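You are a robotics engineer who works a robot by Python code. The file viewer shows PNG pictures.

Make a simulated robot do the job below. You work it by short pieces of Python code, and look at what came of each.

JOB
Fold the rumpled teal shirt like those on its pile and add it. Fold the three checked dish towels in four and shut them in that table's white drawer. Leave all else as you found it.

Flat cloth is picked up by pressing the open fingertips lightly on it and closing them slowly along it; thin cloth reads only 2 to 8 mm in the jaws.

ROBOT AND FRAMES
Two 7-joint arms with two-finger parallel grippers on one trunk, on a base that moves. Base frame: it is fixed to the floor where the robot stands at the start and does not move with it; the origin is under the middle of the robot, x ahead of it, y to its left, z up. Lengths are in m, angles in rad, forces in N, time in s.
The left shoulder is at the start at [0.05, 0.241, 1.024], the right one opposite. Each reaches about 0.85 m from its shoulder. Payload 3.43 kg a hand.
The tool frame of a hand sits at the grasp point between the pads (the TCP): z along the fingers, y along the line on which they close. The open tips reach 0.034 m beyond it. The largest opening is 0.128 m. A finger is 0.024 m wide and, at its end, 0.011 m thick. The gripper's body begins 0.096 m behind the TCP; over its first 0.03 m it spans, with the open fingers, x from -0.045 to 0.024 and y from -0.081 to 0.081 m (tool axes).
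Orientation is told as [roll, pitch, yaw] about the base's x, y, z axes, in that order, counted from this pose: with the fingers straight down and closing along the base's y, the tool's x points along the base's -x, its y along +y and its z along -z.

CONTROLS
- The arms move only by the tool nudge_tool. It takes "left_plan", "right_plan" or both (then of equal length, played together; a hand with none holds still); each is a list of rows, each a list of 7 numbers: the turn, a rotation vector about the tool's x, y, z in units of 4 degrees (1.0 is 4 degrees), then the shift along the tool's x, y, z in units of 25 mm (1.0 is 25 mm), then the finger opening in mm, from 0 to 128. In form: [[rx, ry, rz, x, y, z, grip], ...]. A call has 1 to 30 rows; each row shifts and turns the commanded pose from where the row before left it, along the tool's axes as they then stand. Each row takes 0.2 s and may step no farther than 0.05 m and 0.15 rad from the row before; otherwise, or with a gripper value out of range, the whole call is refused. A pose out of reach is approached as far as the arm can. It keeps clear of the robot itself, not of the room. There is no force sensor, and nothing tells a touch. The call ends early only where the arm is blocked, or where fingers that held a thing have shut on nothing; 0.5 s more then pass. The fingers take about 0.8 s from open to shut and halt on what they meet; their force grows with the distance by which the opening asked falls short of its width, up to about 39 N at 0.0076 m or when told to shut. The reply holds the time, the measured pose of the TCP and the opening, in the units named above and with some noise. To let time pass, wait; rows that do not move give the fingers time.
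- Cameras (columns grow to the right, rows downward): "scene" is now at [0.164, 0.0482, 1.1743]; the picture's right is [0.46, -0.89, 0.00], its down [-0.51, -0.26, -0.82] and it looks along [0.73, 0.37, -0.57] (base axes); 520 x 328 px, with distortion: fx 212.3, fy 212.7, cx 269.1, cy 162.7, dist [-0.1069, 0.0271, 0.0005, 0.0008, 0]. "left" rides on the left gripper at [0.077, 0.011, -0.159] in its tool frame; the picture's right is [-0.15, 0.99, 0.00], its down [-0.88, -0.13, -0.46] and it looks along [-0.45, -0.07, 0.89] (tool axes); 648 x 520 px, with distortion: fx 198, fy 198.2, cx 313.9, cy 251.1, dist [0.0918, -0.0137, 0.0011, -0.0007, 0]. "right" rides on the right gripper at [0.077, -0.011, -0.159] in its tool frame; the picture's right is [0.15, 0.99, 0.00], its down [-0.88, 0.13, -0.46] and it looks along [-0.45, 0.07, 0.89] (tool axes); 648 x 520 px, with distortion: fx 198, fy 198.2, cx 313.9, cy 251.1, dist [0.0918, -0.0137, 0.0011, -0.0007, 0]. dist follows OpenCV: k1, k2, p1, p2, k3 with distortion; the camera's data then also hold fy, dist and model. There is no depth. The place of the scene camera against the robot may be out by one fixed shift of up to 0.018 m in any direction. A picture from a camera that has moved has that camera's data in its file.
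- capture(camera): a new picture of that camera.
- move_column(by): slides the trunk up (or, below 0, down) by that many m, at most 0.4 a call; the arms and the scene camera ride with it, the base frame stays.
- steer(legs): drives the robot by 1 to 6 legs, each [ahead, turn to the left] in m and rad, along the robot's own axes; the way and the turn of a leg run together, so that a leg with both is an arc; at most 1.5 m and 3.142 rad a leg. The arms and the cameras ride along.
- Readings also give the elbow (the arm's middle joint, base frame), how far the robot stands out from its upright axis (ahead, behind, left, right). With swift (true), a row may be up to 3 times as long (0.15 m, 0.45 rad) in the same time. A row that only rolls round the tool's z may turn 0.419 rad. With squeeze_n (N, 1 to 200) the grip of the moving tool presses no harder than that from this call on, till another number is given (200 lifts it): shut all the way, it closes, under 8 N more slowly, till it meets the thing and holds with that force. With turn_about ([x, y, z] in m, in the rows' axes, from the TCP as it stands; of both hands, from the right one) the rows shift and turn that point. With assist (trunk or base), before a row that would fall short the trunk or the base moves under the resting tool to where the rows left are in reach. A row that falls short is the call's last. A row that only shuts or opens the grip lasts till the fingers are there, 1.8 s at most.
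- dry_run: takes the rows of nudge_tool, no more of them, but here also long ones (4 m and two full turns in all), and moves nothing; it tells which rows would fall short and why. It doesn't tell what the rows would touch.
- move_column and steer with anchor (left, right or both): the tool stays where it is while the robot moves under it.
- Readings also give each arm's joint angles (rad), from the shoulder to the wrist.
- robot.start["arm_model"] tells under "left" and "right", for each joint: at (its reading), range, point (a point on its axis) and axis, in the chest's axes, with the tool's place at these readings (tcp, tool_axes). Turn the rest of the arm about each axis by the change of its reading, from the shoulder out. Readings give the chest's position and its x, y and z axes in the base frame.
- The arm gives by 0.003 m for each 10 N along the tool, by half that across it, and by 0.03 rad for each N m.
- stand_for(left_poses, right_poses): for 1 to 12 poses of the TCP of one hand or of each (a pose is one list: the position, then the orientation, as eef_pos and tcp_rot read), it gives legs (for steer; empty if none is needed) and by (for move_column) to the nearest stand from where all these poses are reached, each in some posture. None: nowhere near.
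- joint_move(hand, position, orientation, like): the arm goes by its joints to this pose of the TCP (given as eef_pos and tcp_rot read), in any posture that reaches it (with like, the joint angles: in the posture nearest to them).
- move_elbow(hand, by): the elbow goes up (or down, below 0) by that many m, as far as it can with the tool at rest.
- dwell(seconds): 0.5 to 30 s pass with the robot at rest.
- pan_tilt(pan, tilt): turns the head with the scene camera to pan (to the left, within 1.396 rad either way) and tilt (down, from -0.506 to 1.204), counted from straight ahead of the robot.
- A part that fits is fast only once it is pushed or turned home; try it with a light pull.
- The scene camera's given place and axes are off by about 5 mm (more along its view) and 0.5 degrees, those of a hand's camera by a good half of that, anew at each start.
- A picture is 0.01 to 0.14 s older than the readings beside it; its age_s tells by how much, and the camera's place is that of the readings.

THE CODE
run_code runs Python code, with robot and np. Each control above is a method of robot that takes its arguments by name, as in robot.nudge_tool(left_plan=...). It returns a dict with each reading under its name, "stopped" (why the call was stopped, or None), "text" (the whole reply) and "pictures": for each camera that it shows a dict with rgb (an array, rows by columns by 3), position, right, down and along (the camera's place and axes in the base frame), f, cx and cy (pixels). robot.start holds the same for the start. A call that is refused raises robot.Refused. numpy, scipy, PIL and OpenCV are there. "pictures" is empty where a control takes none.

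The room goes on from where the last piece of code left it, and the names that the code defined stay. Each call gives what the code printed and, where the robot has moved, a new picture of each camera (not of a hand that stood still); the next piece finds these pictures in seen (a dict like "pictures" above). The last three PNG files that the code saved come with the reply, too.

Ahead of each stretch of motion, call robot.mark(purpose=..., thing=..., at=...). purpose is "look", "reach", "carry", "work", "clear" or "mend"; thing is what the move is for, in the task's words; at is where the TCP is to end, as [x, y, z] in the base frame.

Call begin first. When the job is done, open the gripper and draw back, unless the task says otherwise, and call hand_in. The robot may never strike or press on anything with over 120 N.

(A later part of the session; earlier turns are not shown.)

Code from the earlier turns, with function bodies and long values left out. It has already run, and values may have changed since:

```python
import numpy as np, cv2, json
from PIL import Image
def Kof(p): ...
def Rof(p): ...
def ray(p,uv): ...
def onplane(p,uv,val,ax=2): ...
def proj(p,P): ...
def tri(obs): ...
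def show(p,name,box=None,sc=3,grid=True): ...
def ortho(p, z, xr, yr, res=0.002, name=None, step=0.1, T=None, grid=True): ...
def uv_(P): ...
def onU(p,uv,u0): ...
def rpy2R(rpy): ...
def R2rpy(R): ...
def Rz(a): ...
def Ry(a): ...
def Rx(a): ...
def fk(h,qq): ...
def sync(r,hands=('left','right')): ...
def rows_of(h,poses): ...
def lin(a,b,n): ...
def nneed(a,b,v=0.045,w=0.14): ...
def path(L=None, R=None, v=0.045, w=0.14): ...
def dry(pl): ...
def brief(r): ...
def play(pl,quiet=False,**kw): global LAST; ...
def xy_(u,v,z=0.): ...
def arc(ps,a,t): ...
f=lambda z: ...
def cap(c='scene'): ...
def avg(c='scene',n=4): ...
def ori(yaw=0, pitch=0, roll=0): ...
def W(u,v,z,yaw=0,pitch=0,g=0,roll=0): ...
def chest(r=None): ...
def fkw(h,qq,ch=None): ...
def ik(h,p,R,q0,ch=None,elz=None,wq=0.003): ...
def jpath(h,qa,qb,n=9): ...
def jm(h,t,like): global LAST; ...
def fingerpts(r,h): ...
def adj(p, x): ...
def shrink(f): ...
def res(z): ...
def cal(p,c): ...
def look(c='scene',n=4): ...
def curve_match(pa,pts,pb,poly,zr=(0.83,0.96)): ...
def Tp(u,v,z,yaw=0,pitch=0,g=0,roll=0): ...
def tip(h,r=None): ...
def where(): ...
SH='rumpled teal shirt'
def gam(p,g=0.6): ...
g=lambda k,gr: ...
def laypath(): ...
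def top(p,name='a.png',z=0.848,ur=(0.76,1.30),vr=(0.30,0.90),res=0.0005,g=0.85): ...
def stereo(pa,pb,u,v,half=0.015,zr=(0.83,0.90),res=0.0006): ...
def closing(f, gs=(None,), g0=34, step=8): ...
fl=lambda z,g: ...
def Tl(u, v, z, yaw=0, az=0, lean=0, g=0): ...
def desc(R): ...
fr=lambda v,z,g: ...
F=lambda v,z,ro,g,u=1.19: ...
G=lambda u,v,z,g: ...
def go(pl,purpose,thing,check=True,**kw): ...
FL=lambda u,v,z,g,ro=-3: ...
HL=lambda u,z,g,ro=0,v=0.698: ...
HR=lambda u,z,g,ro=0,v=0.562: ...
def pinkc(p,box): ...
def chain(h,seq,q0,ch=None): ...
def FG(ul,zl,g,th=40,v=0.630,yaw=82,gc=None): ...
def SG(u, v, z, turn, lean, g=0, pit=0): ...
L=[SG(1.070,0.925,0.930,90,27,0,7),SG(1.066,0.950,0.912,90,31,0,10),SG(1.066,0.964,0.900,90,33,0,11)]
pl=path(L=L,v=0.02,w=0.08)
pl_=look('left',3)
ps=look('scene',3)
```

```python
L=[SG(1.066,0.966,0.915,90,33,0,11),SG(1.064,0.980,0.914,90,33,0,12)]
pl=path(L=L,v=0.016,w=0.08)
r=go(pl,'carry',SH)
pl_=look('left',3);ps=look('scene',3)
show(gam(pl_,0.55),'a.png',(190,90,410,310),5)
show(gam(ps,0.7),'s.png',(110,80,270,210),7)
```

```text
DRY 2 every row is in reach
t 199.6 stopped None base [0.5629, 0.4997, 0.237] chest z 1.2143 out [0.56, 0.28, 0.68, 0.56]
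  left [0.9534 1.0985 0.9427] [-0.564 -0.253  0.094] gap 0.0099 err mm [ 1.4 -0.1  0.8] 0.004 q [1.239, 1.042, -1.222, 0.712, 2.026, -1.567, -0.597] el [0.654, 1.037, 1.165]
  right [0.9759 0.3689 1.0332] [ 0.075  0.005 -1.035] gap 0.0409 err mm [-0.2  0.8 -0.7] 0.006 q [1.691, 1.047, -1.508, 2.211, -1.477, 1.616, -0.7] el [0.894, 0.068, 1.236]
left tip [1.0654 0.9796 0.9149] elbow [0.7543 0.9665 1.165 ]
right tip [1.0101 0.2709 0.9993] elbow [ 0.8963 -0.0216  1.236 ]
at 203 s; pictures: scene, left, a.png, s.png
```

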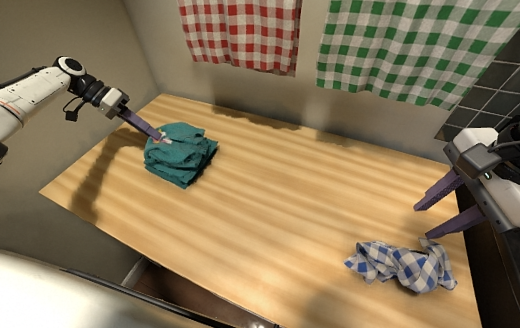

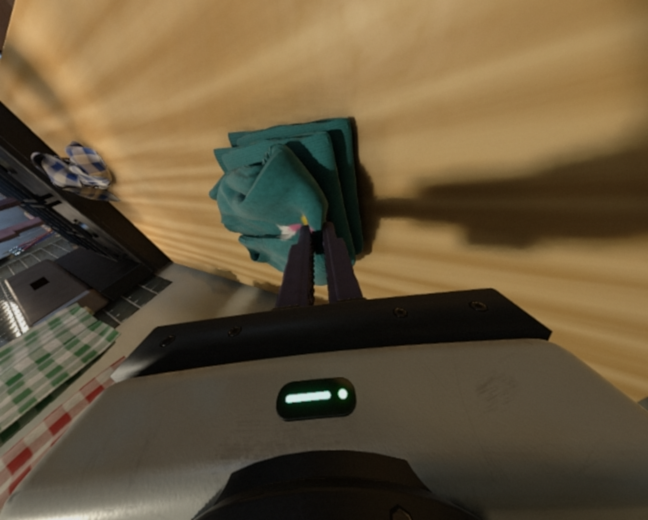

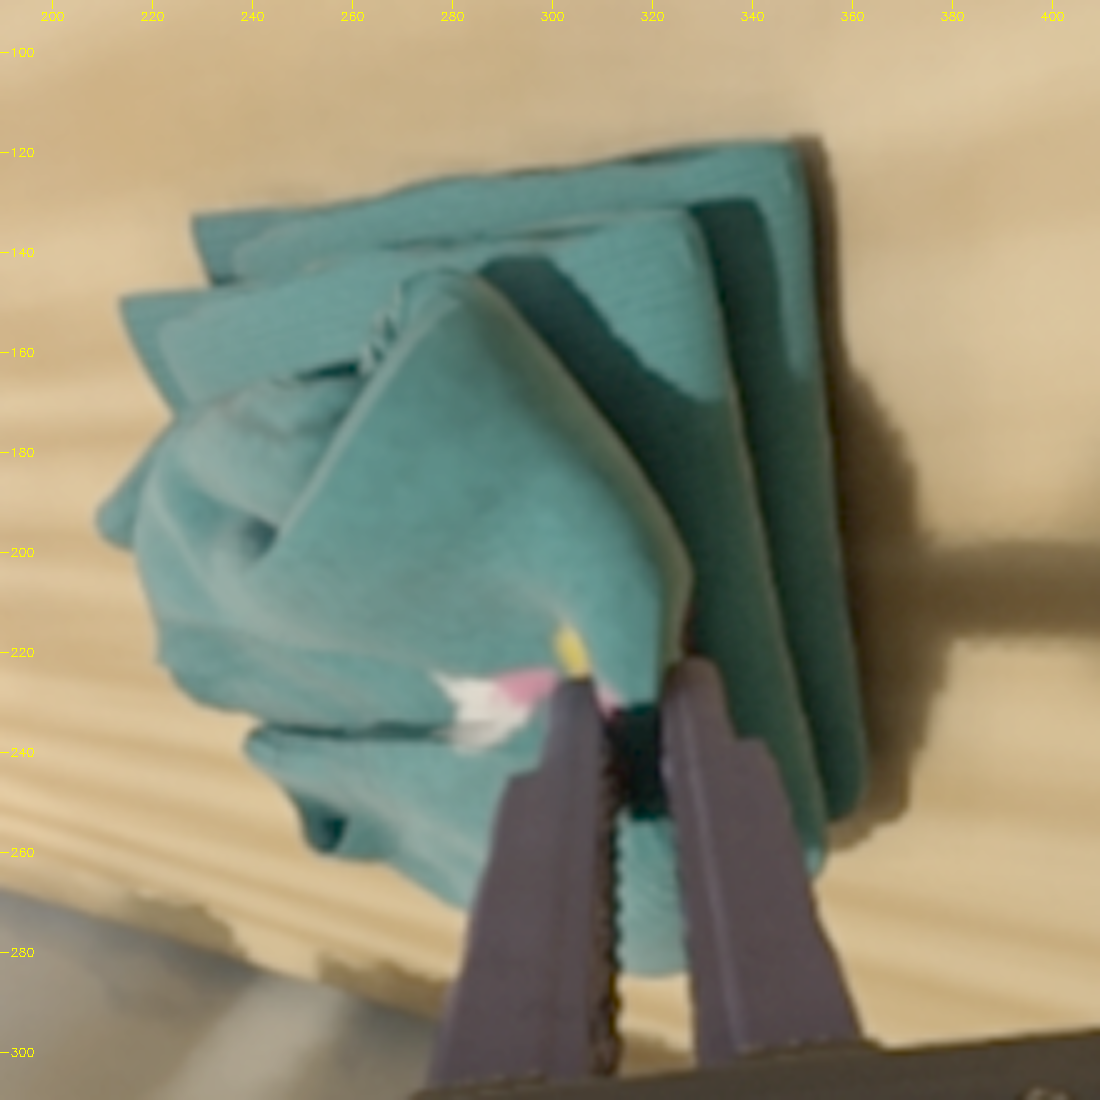

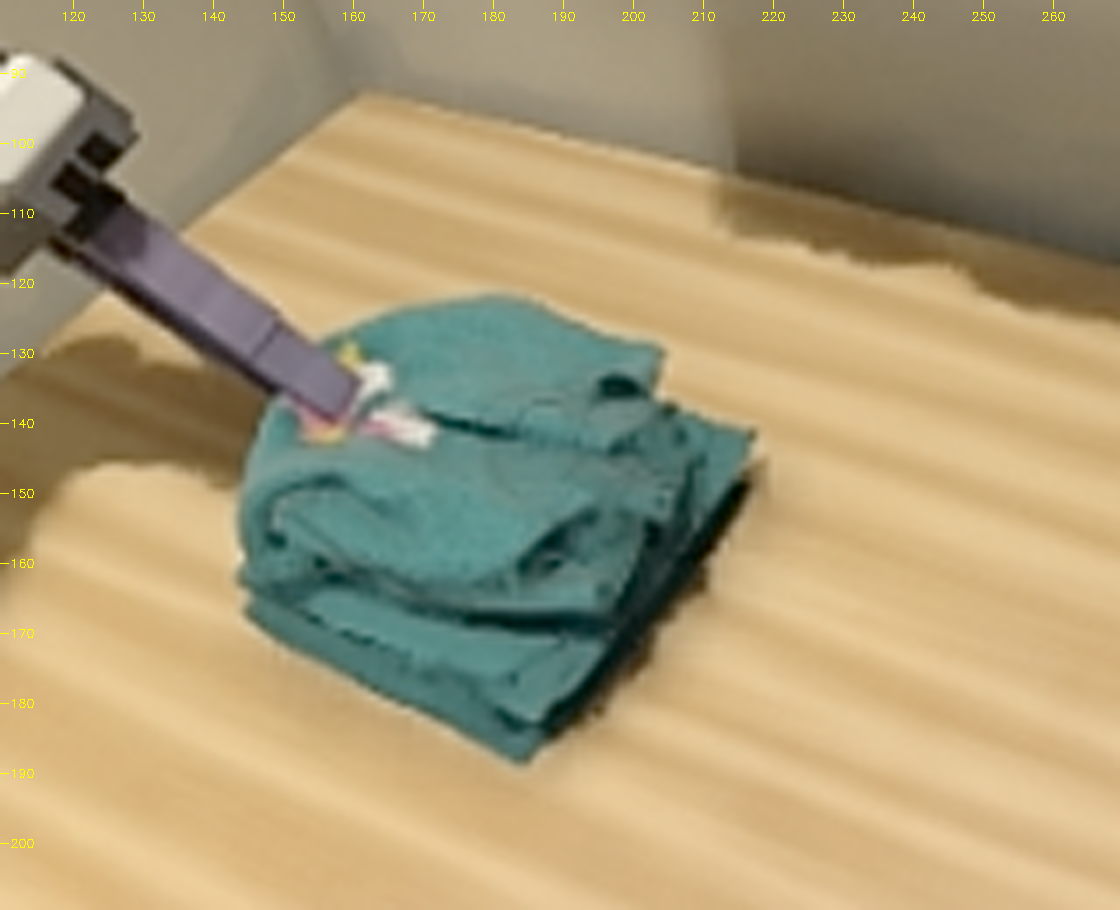

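```python
L=[SG(1.064,0.981,0.920,90,33,28,12),SG(1.064,0.985,0.924,90,32,42,12),SG(1.064,1.000,0.945,90,25,42,12),SG(1.06,0.995,0.985,90,14,42,10)]
pl=path(L=L,v=0.03,w=0.1)
r=go(pl,'clear',SH)
pl_=look('left',3);ps=look('scene',3)
top(pl_,'a.png',0.915,(0.93,1.22),(0.75,1.05),0.0004,0.55)
show(gam(ps,0.7),'s.png',(110,80,270,210),7)
```

```text
DRY 6 every row is in reach
t 207.7 stopped None base [0.5629, 0.4997, 0.237] chest z 1.2149 out [0.55, 0.28, 0.6, 0.56]
  left [0.9492 1.1038 1.018 ] [-0.223 -0.211  0.007] gap 0.0418 err mm [0.5 0.5 0.5] 0.009 q [1.466, 1.176, -1.309, 1.134, 1.737, -1.564, -0.291] el [0.621, 1.051, 1.206]
  right [0.976  0.3691 1.0329] [ 0.075  0.005 -1.035] gap 0.0409 err mm [-0.1  1.  -1. ] 0.006 q [1.689, 1.047, -1.51, 2.211, -1.478, 1.614, -0.7] el [0.894, 0.068, 1.237]
left tip [1.0609 0.9954 0.9856] elbow [0.7228 0.9838 1.206 ]
right tip [1.0102 0.271  0.999 ] elbow [ 0.8963 -0.0216  1.237 ]
at 208 s; pictures: scene, left, a.png, s.png
```

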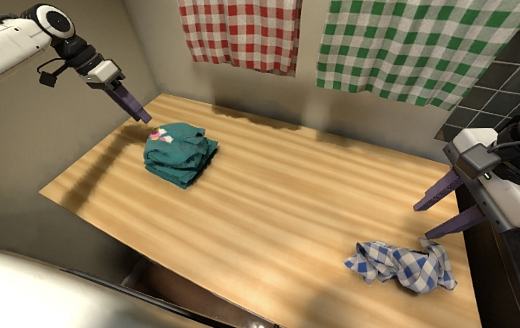

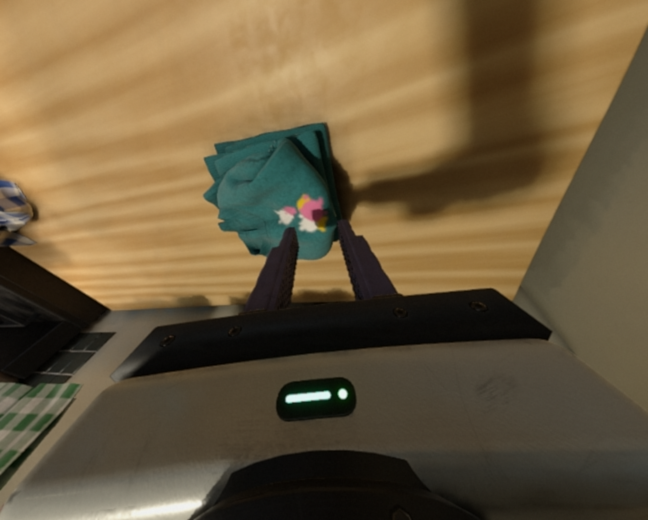

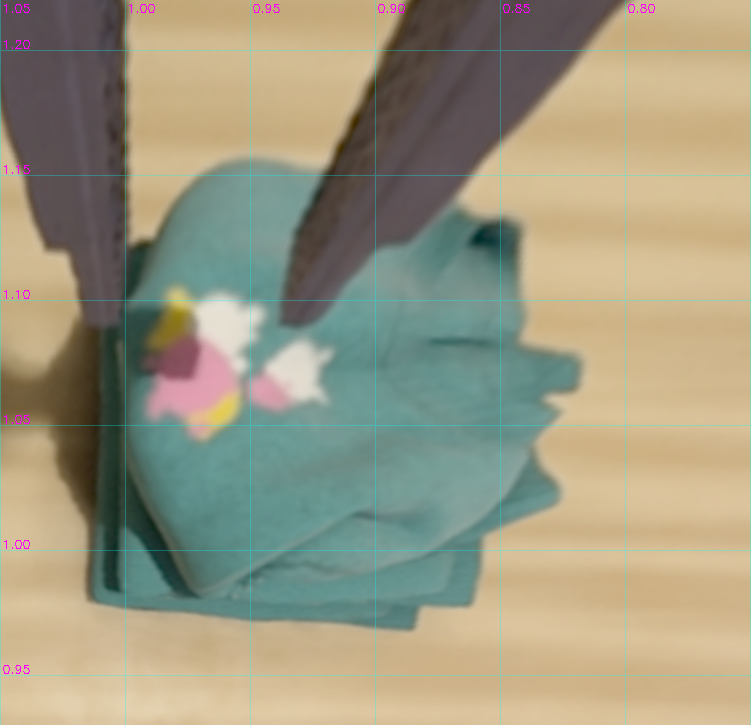

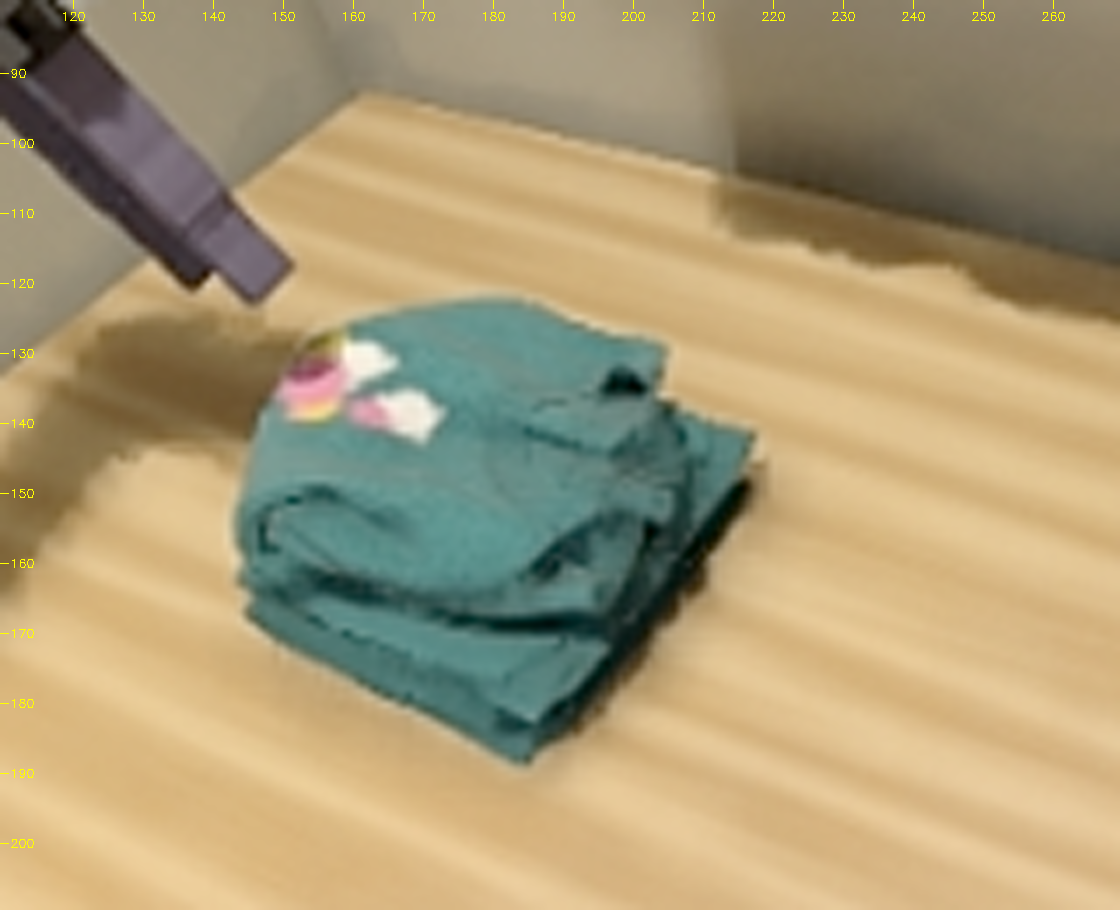

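```python
P1=pl_
L=[Tl(1.085,0.93,0.99,-5,-20,12,42),Tl(1.115,0.87,0.985,0,10,14,42)]
pl=path(L=L,v=0.04,w=0.1)
r=go(pl,'look',SH)
pl_=look('left',4);ps=look('scene',4);P2=pl_
a=top(pl_,None,0.92,(0.93,1.20),(0.78,1.05),0.0004,0.55);b=top(P1,None,0.92,(0.93,1.20),(0.78,1.05),0.0004,0.55)
Image.fromarray(np.hstack([a,b])).save('a.png')
show(gam(pl_,0.55),'b.png',(230,60,450,280),5)
```

```text
DRY 4 every row is in reach
t 209.0 stopped None base [0.5629, 0.4997, 0.237] chest z 1.2143 out [0.58, 0.28, 0.56, 0.56]
  left [1.016  0.9747 1.0188] [ 0.042 -0.246  0.098] gap 0.0418 err mm [ 1.3 -0.   0.8] 0.006 q [1.531, 1.011, -1.412, 1.574, 1.412, -1.489, 0.424] el [0.671, 1.035, 1.21]
  right [0.9758 0.3691 1.0331] [ 0.075  0.005 -1.033] gap 0.0409 err mm [-0.3  1.  -0.8] 0.006 q [1.691, 1.047, -1.508, 2.211, -1.477, 1.616, -0.7] el [0.894, 0.068, 1.236]
left tip [1.1165 0.8698 0.9859] elbow [0.771  0.9628 1.21  ]
right tip [1.01   0.2711 0.9992] elbow [ 0.8963 -0.0216  1.236 ]
at 209 s; pictures: scene, left, a.png, b.png
```

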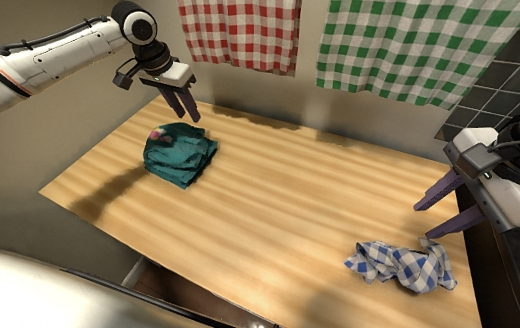

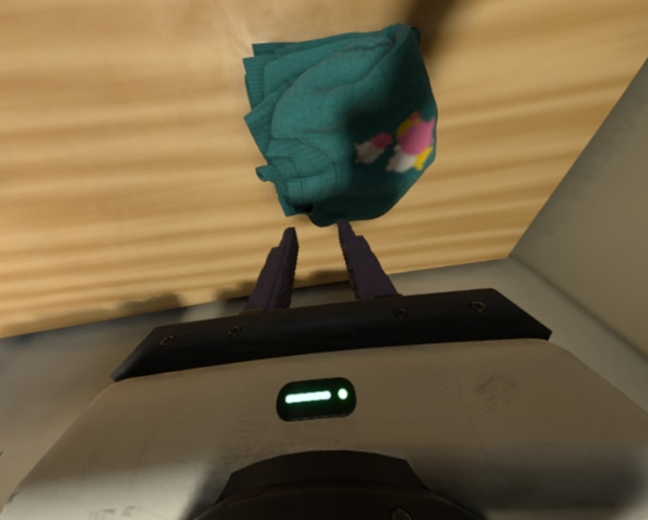

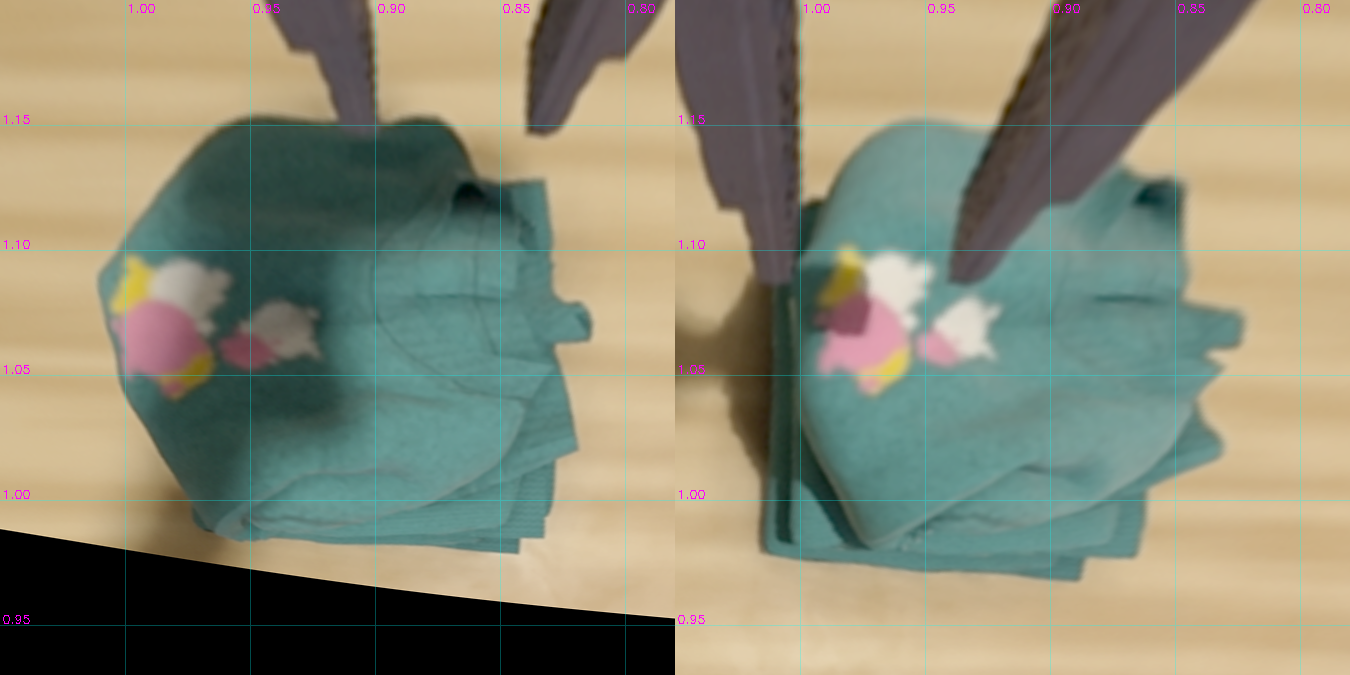

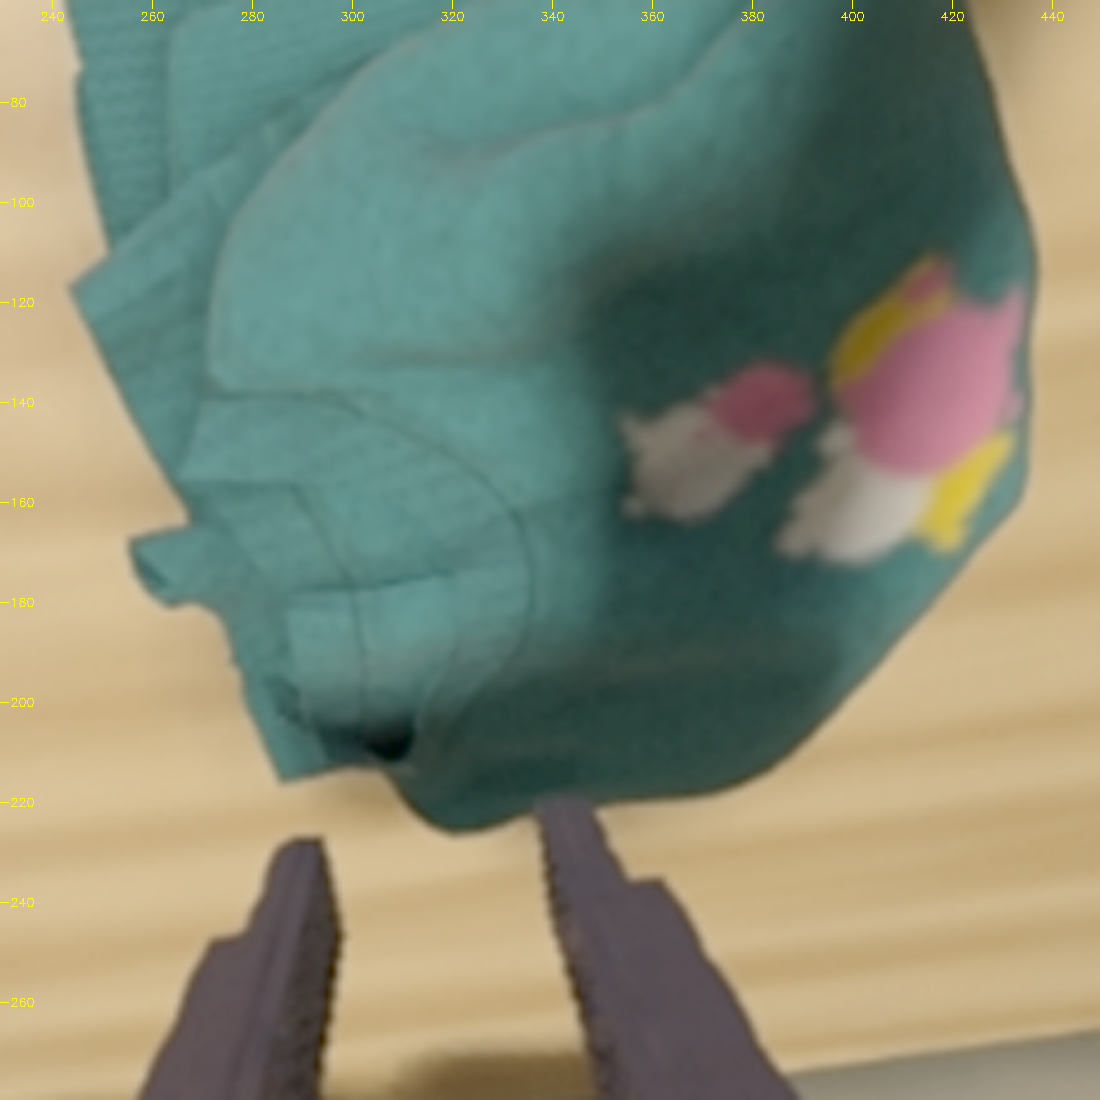

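```python
a,sa=pinkc(P1,(270,185,335,235));b,sb=pinkc(P2,(350,100,440,170));print(a,b)
for i in range(2):
    X,e=tri([(P1,a[i]),(P2,b[i])]);print(uv_(X),e)
SP=lambda u,z,g,v=0.868:Tp(u,v,z,-90,0,g,0)
L=[Tl(1.09,0.868,0.965,-55,0,5,62),SP(1.078,0.935,66),SP(1.078,0.900,66)]
pl=path(L=L,v=0.03,w=0.145)
r=go(pl,'work',SH)
pl_=look('left',3);ps=look('scene',3)
top(pl_,'a.png',0.91,(0.93,1.20),(0.78,1.05),0.0004,0.55)
show(gam(ps,0.7),'s.png',(110,80,270,210),7)
```

```text
[array([311.2153, 208.5556]), array([290.0938, 210.1875])] [array([418.7089, 137.7839])]
[[1.058  0.9804 0.9359]] [array([0.5, 1.2]), array([-0.2, -1.8])]
Traceback (most recent call last):
  File "code86", line 3, in <module>
    X,e=tri([(P1,a[i]),(P2,b[i])]);print(uv_(X),e)
                           ~^^^
IndexError: list index out of range
at 209 s; pictures: none, as the robot has not moved
```

```python
SP=lambda u,z,g,v=0.868:Tp(u,v,z,-90,0,g,0)
L=[Tl(1.09,0.868,0.965,-55,0,5,62),SP(1.078,0.935,66),SP(1.078,0.900,66)]
pl=path(L=L,v=0.03,w=0.145)
r=go(pl,'work',SH)
pl_=look('left',3);ps=look('scene',3)
top(pl_,'a.png',0.91,(0.93,1.20),(0.78,1.05),0.0004,0.55)
show(gam(ps,0.7),'s.png',(110,80,270,210),7)
```

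```text
DRY 14 every row is in reach
t 212.1 stopped None base [0.5629, 0.4997, 0.237] chest z 1.2142 out [0.59, 0.28, 0.54, 0.56]
  left [0.9874 0.9708 0.9365] [ 0.002 -0.003 -1.473] gap 0.0647 err mm [ 1.4 -0.5  2.5] 0.004 q [1.438, 0.934, -1.504, 1.415, 1.503, -1.517, -1.229] el [0.692, 1.025, 1.189]
  right [0.9757 0.3688 1.0331] [ 0.075  0.005 -1.035] gap 0.0409 err mm [-0.4  0.7 -0.8] 0.006 q [1.691, 1.047, -1.508, 2.211, -1.477, 1.616, -0.7] el [0.894, 0.068, 1.236]
left tip [1.0795 0.8673 0.9025] elbow [0.7909 0.9508 1.189 ]
right tip [1.0099 0.2708 0.9992] elbow [ 0.8963 -0.0216  1.236 ]
at 213 s; pictures: scene, left, a.png, s.png
```

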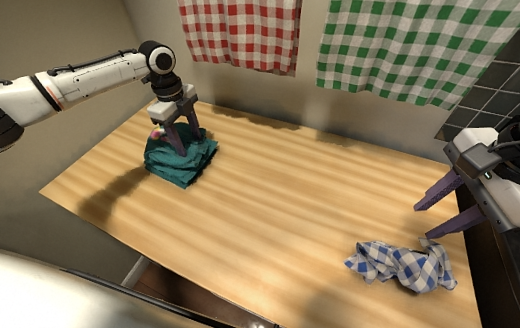

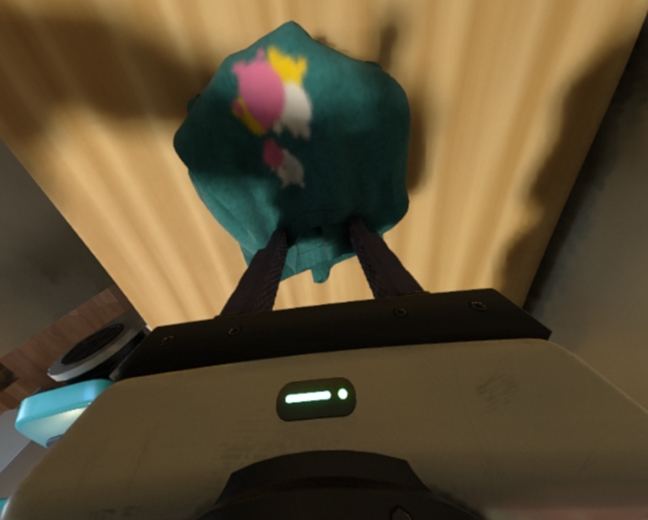

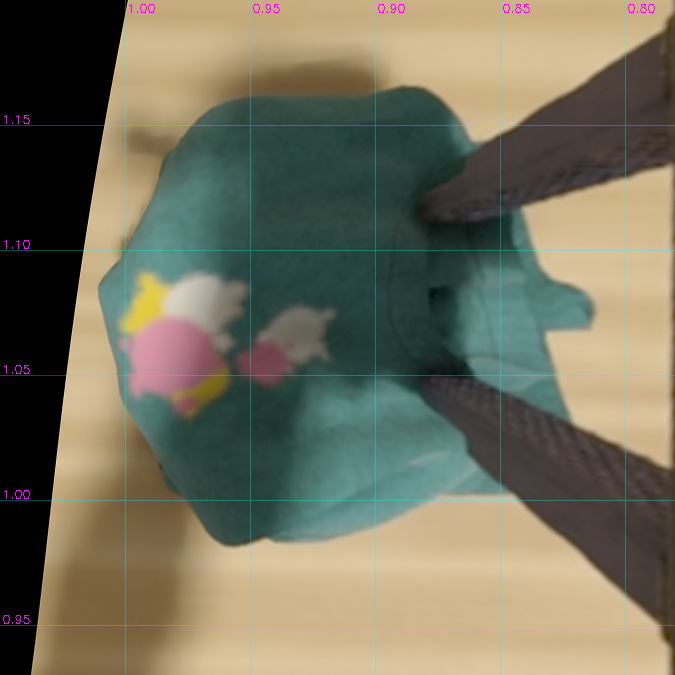

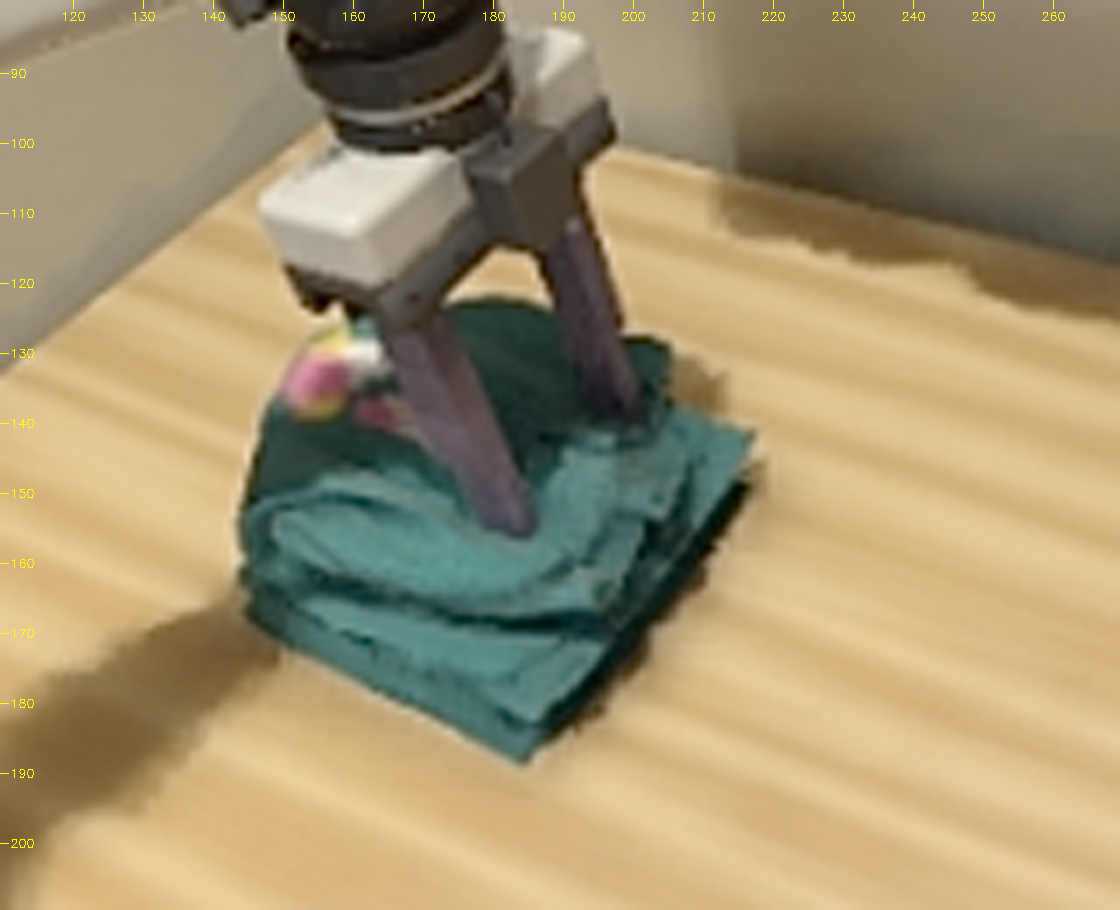

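```python
L=[SP(1.078-0.0036*k,0.8995,66+8*k) for k in range(1,5)];L.append(L[-1])
pl=path(L=L,v=0.03,w=0.145)
r=go(pl,'work',SH)
pl_=look('left',3);ps=look('scene',3)
top(pl_,'a.png',0.91,(0.93,1.20),(0.78,1.05),0.0004,0.55)
show(gam(ps,0.7),'s.png',(110,80,270,210),7)
```

```text
DRY 5 every row is in reach
t 213.8 stopped None base [0.5629, 0.4997, 0.237] chest z 1.214 out [0.58, 0.28, 0.55, 0.56]
  left [0.9728 0.9698 0.9347] [ 0.003 -0.002 -1.475] gap 0.0977 err mm [ 1.2 -0.   1.2] 0.006 q [1.429, 0.981, -1.503, 1.489, 1.496, -1.511, -1.204] el [0.678, 1.031, 1.189]
  right [0.9758 0.3689 1.033 ] [ 0.075  0.005 -1.035] gap 0.0409 err mm [-0.3  0.8 -0.9] 0.006 q [1.691, 1.047, -1.508, 2.211, -1.477, 1.616, -0.7] el [0.894, 0.068, 1.236]
left tip [1.0649 0.8678 0.9007] elbow [0.7775 0.9582 1.189 ]
right tip [1.01   0.2709 0.9991] elbow [ 0.8963 -0.0216  1.236 ]
at 217 s; pictures: scene, left, a.png, s.png
```

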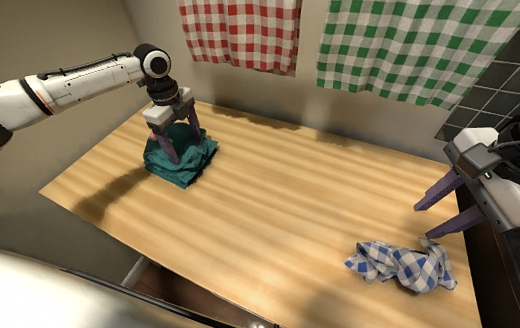

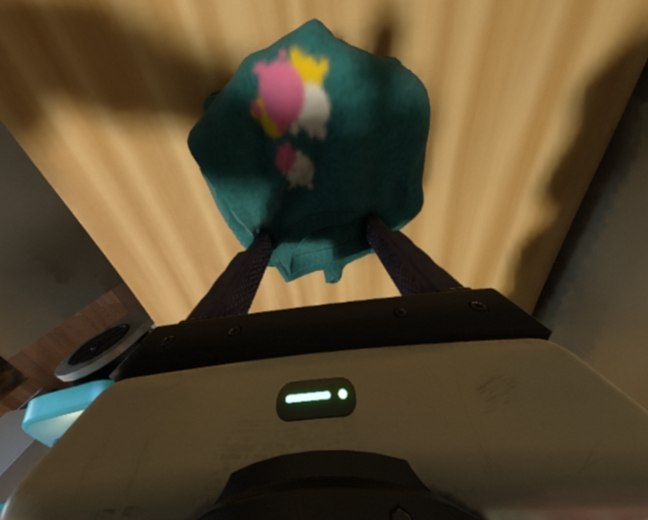

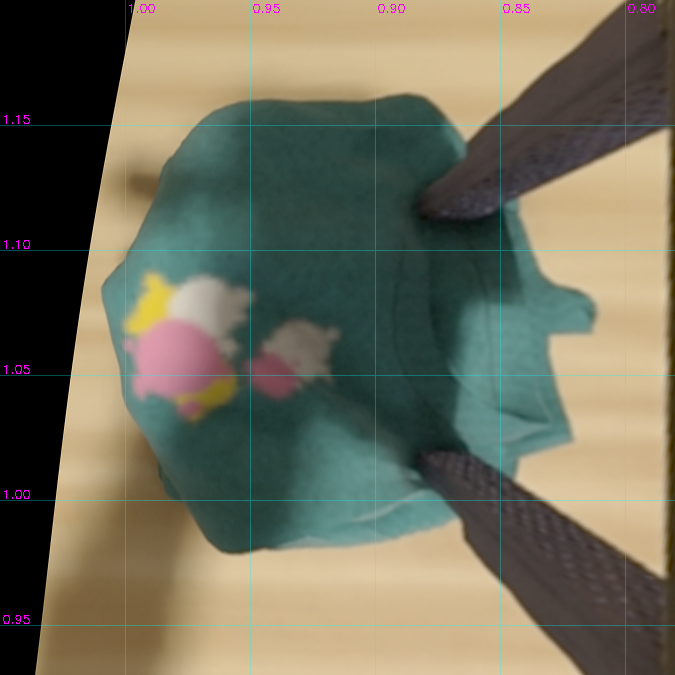

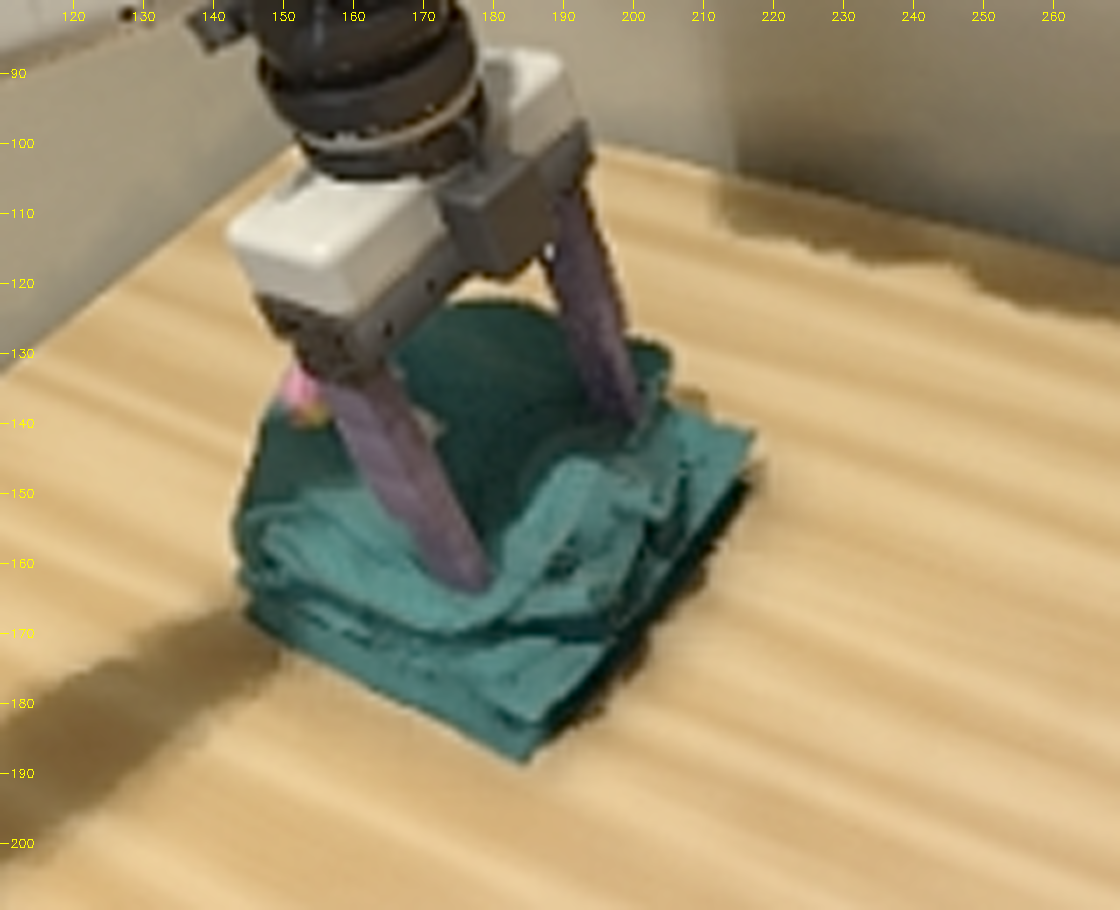

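```python
P3=pl_
L=[SP(1.063,0.935,94),Tp(1.035,0.825,0.945,-90,0,50,8)]
pl=path(L=L,v=0.03,w=0.145)
r=go(pl,'reach',SH)
pl_=look('left',4);ps=look('scene',4);P4=pl_
top(pl_,'a.png',0.90,(0.93,1.20),(0.76,1.03),0.0003,0.55)
show(gam(ps,0.7),'s.png',(130,110,240,200),10)
show(gam(pl_,0.5),'b.png',(230,100,450,320),5)
```

```text
DRY 4 every row is in reach
t 221.5 stopped None base [0.563, 0.4997, 0.237] chest z 1.2132 out [0.52, 0.28, 0.58, 0.56]
  left [0.9434 0.9228 0.9799] [ 0.147 -0.002 -1.47 ] gap 0.0496 err mm [ 0.6 -0.9  1.2] 0.008 q [1.499, 1.127, -1.482, 1.869, 1.468, -1.482, -0.965] el [0.637, 1.047, 1.204]
  right [0.9761 0.3689 1.0329] [ 0.075  0.005 -1.035] gap 0.0409 err mm [ 0.   0.8 -1. ] 0.006 q [1.693, 1.047, -1.506, 2.21, -1.473, 1.618, -0.7] el [0.894, 0.068, 1.236]
left tip [1.0358 0.8239 0.9463] elbow [0.7383 0.9782 1.204 ]
right tip [1.0103 0.2708 0.999 ] elbow [ 0.8963 -0.0216  1.236 ]
at 222 s; pictures: scene, left, a.png, s.png, b.png
```

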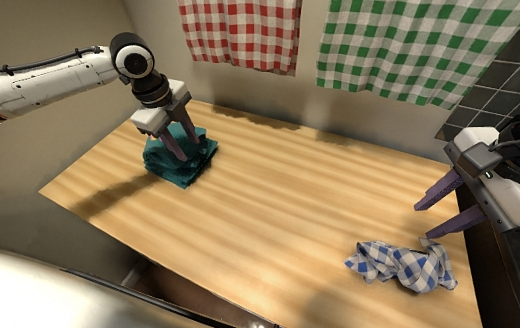

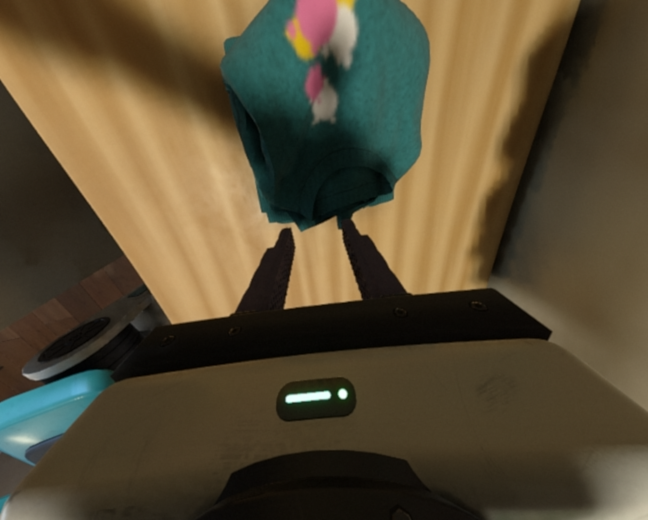

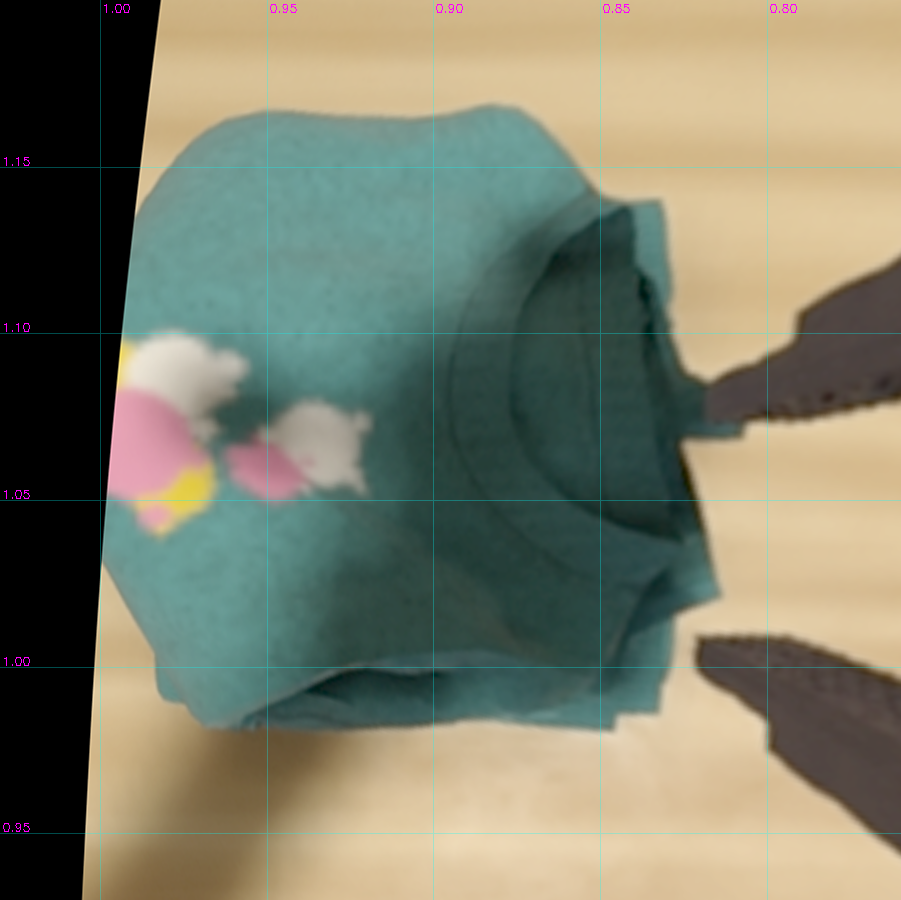

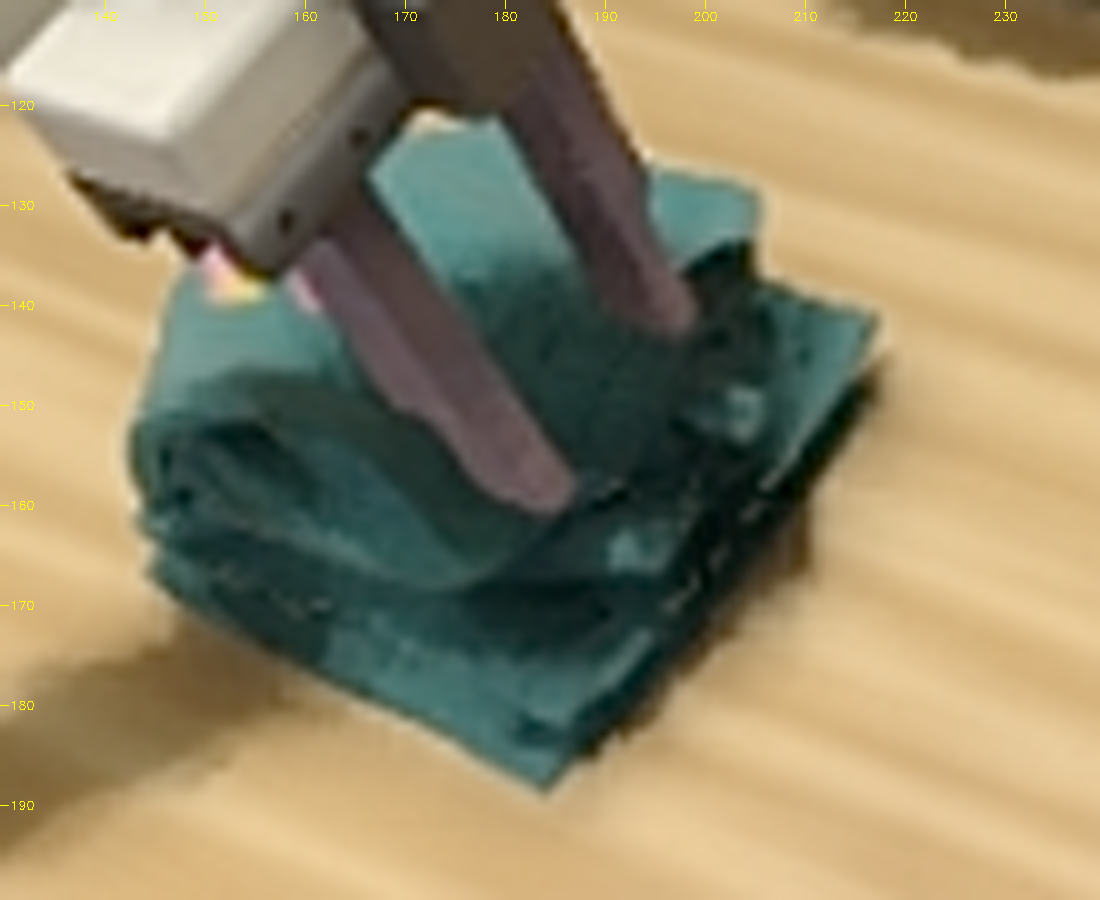

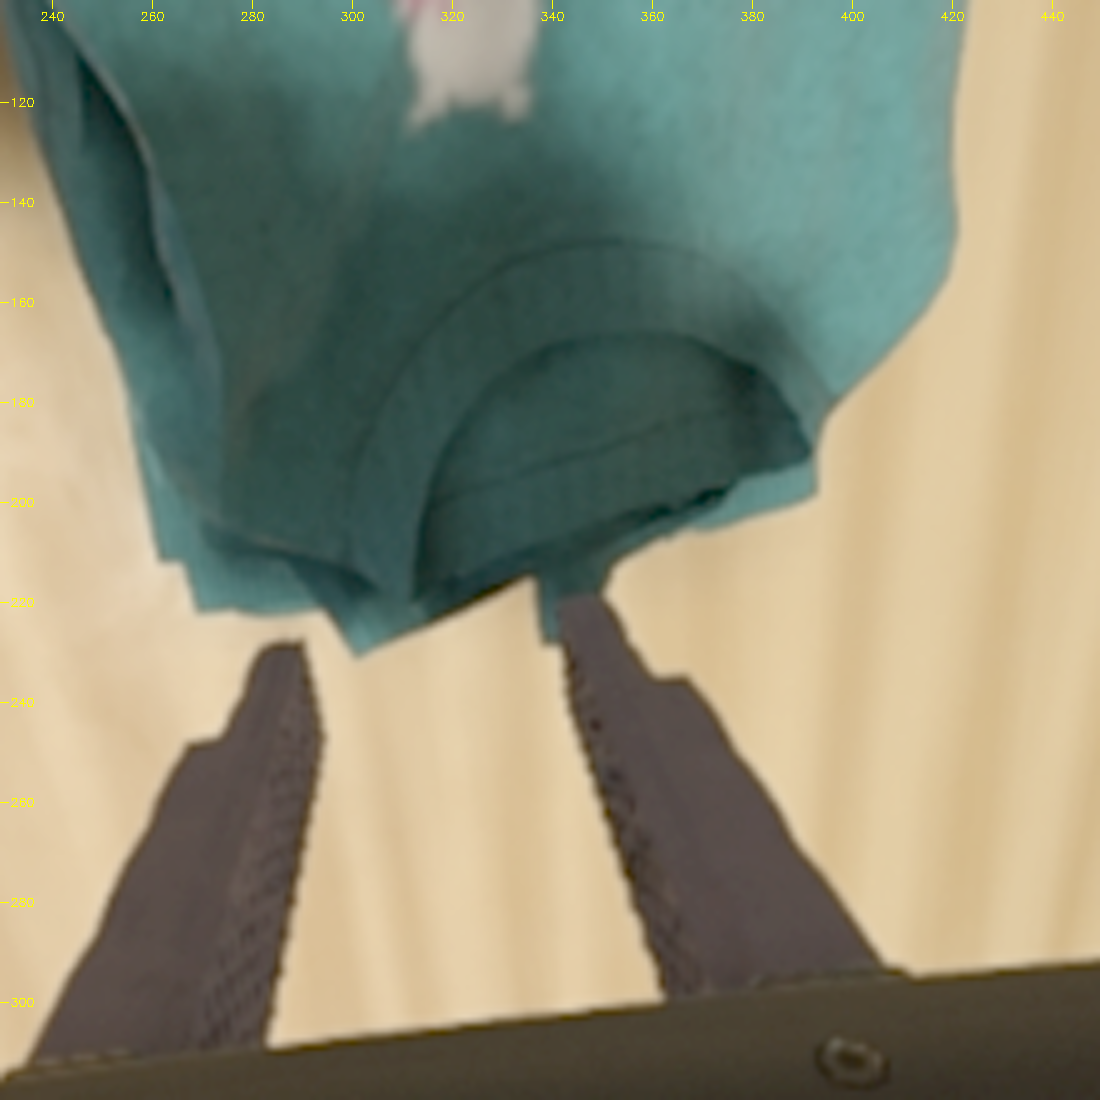

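```python
X,e=tri([(P4,np.array([301.3,231])),(P2,np.array([243.5,117]))]);print('hem corner',uv_(X),e,'scene',proj(ps,X))
X,e=tri([(P4,np.array([392.7,198.5])),(P2,np.array([285.5,216]))]);print('far corner',uv_(X),e,'scene',proj(ps,X))
X,e=tri([(P4,np.array([337.6,228.5])),(P2,np.array([255.3,167.3]))]);print('bump',uv_(X),e,'scene',proj(ps,X))
X,e=tri([(P4,np.array([269,222])),(P2,np.array([243.5,58]))]);print('pile corner',uv_(X),e,'scene',proj(ps,X))
show(gam(P2,0.55),'a.png',(230,20,340,240),5)
show(gam(P3,0.5),'b.png',(240,200,400,300),7)
```

```text
hem corner [[1.0217 0.816  0.9058]] [array([-0., -0.]), array([ 0., -0.])] scene [[191.9674 163.2922]]
far corner [[1.1509 0.8256 0.8794]] [array([0.2, 0. ]), array([ 0. , -0.2])] scene [[215.4427 139.3611]]
bump [[1.0652 0.8132 0.9141]] [array([0.2, 0. ]), array([ 0. , -0.2])] scene [[200.8923 150.8403]]
pile corner [[0.9834 0.8275 0.8818]] [array([-0.3, -0.1]), array([-0.1,  0.5])] scene [[183.0336 177.5851]]
at 222 s; pictures: a.png, b.png
```

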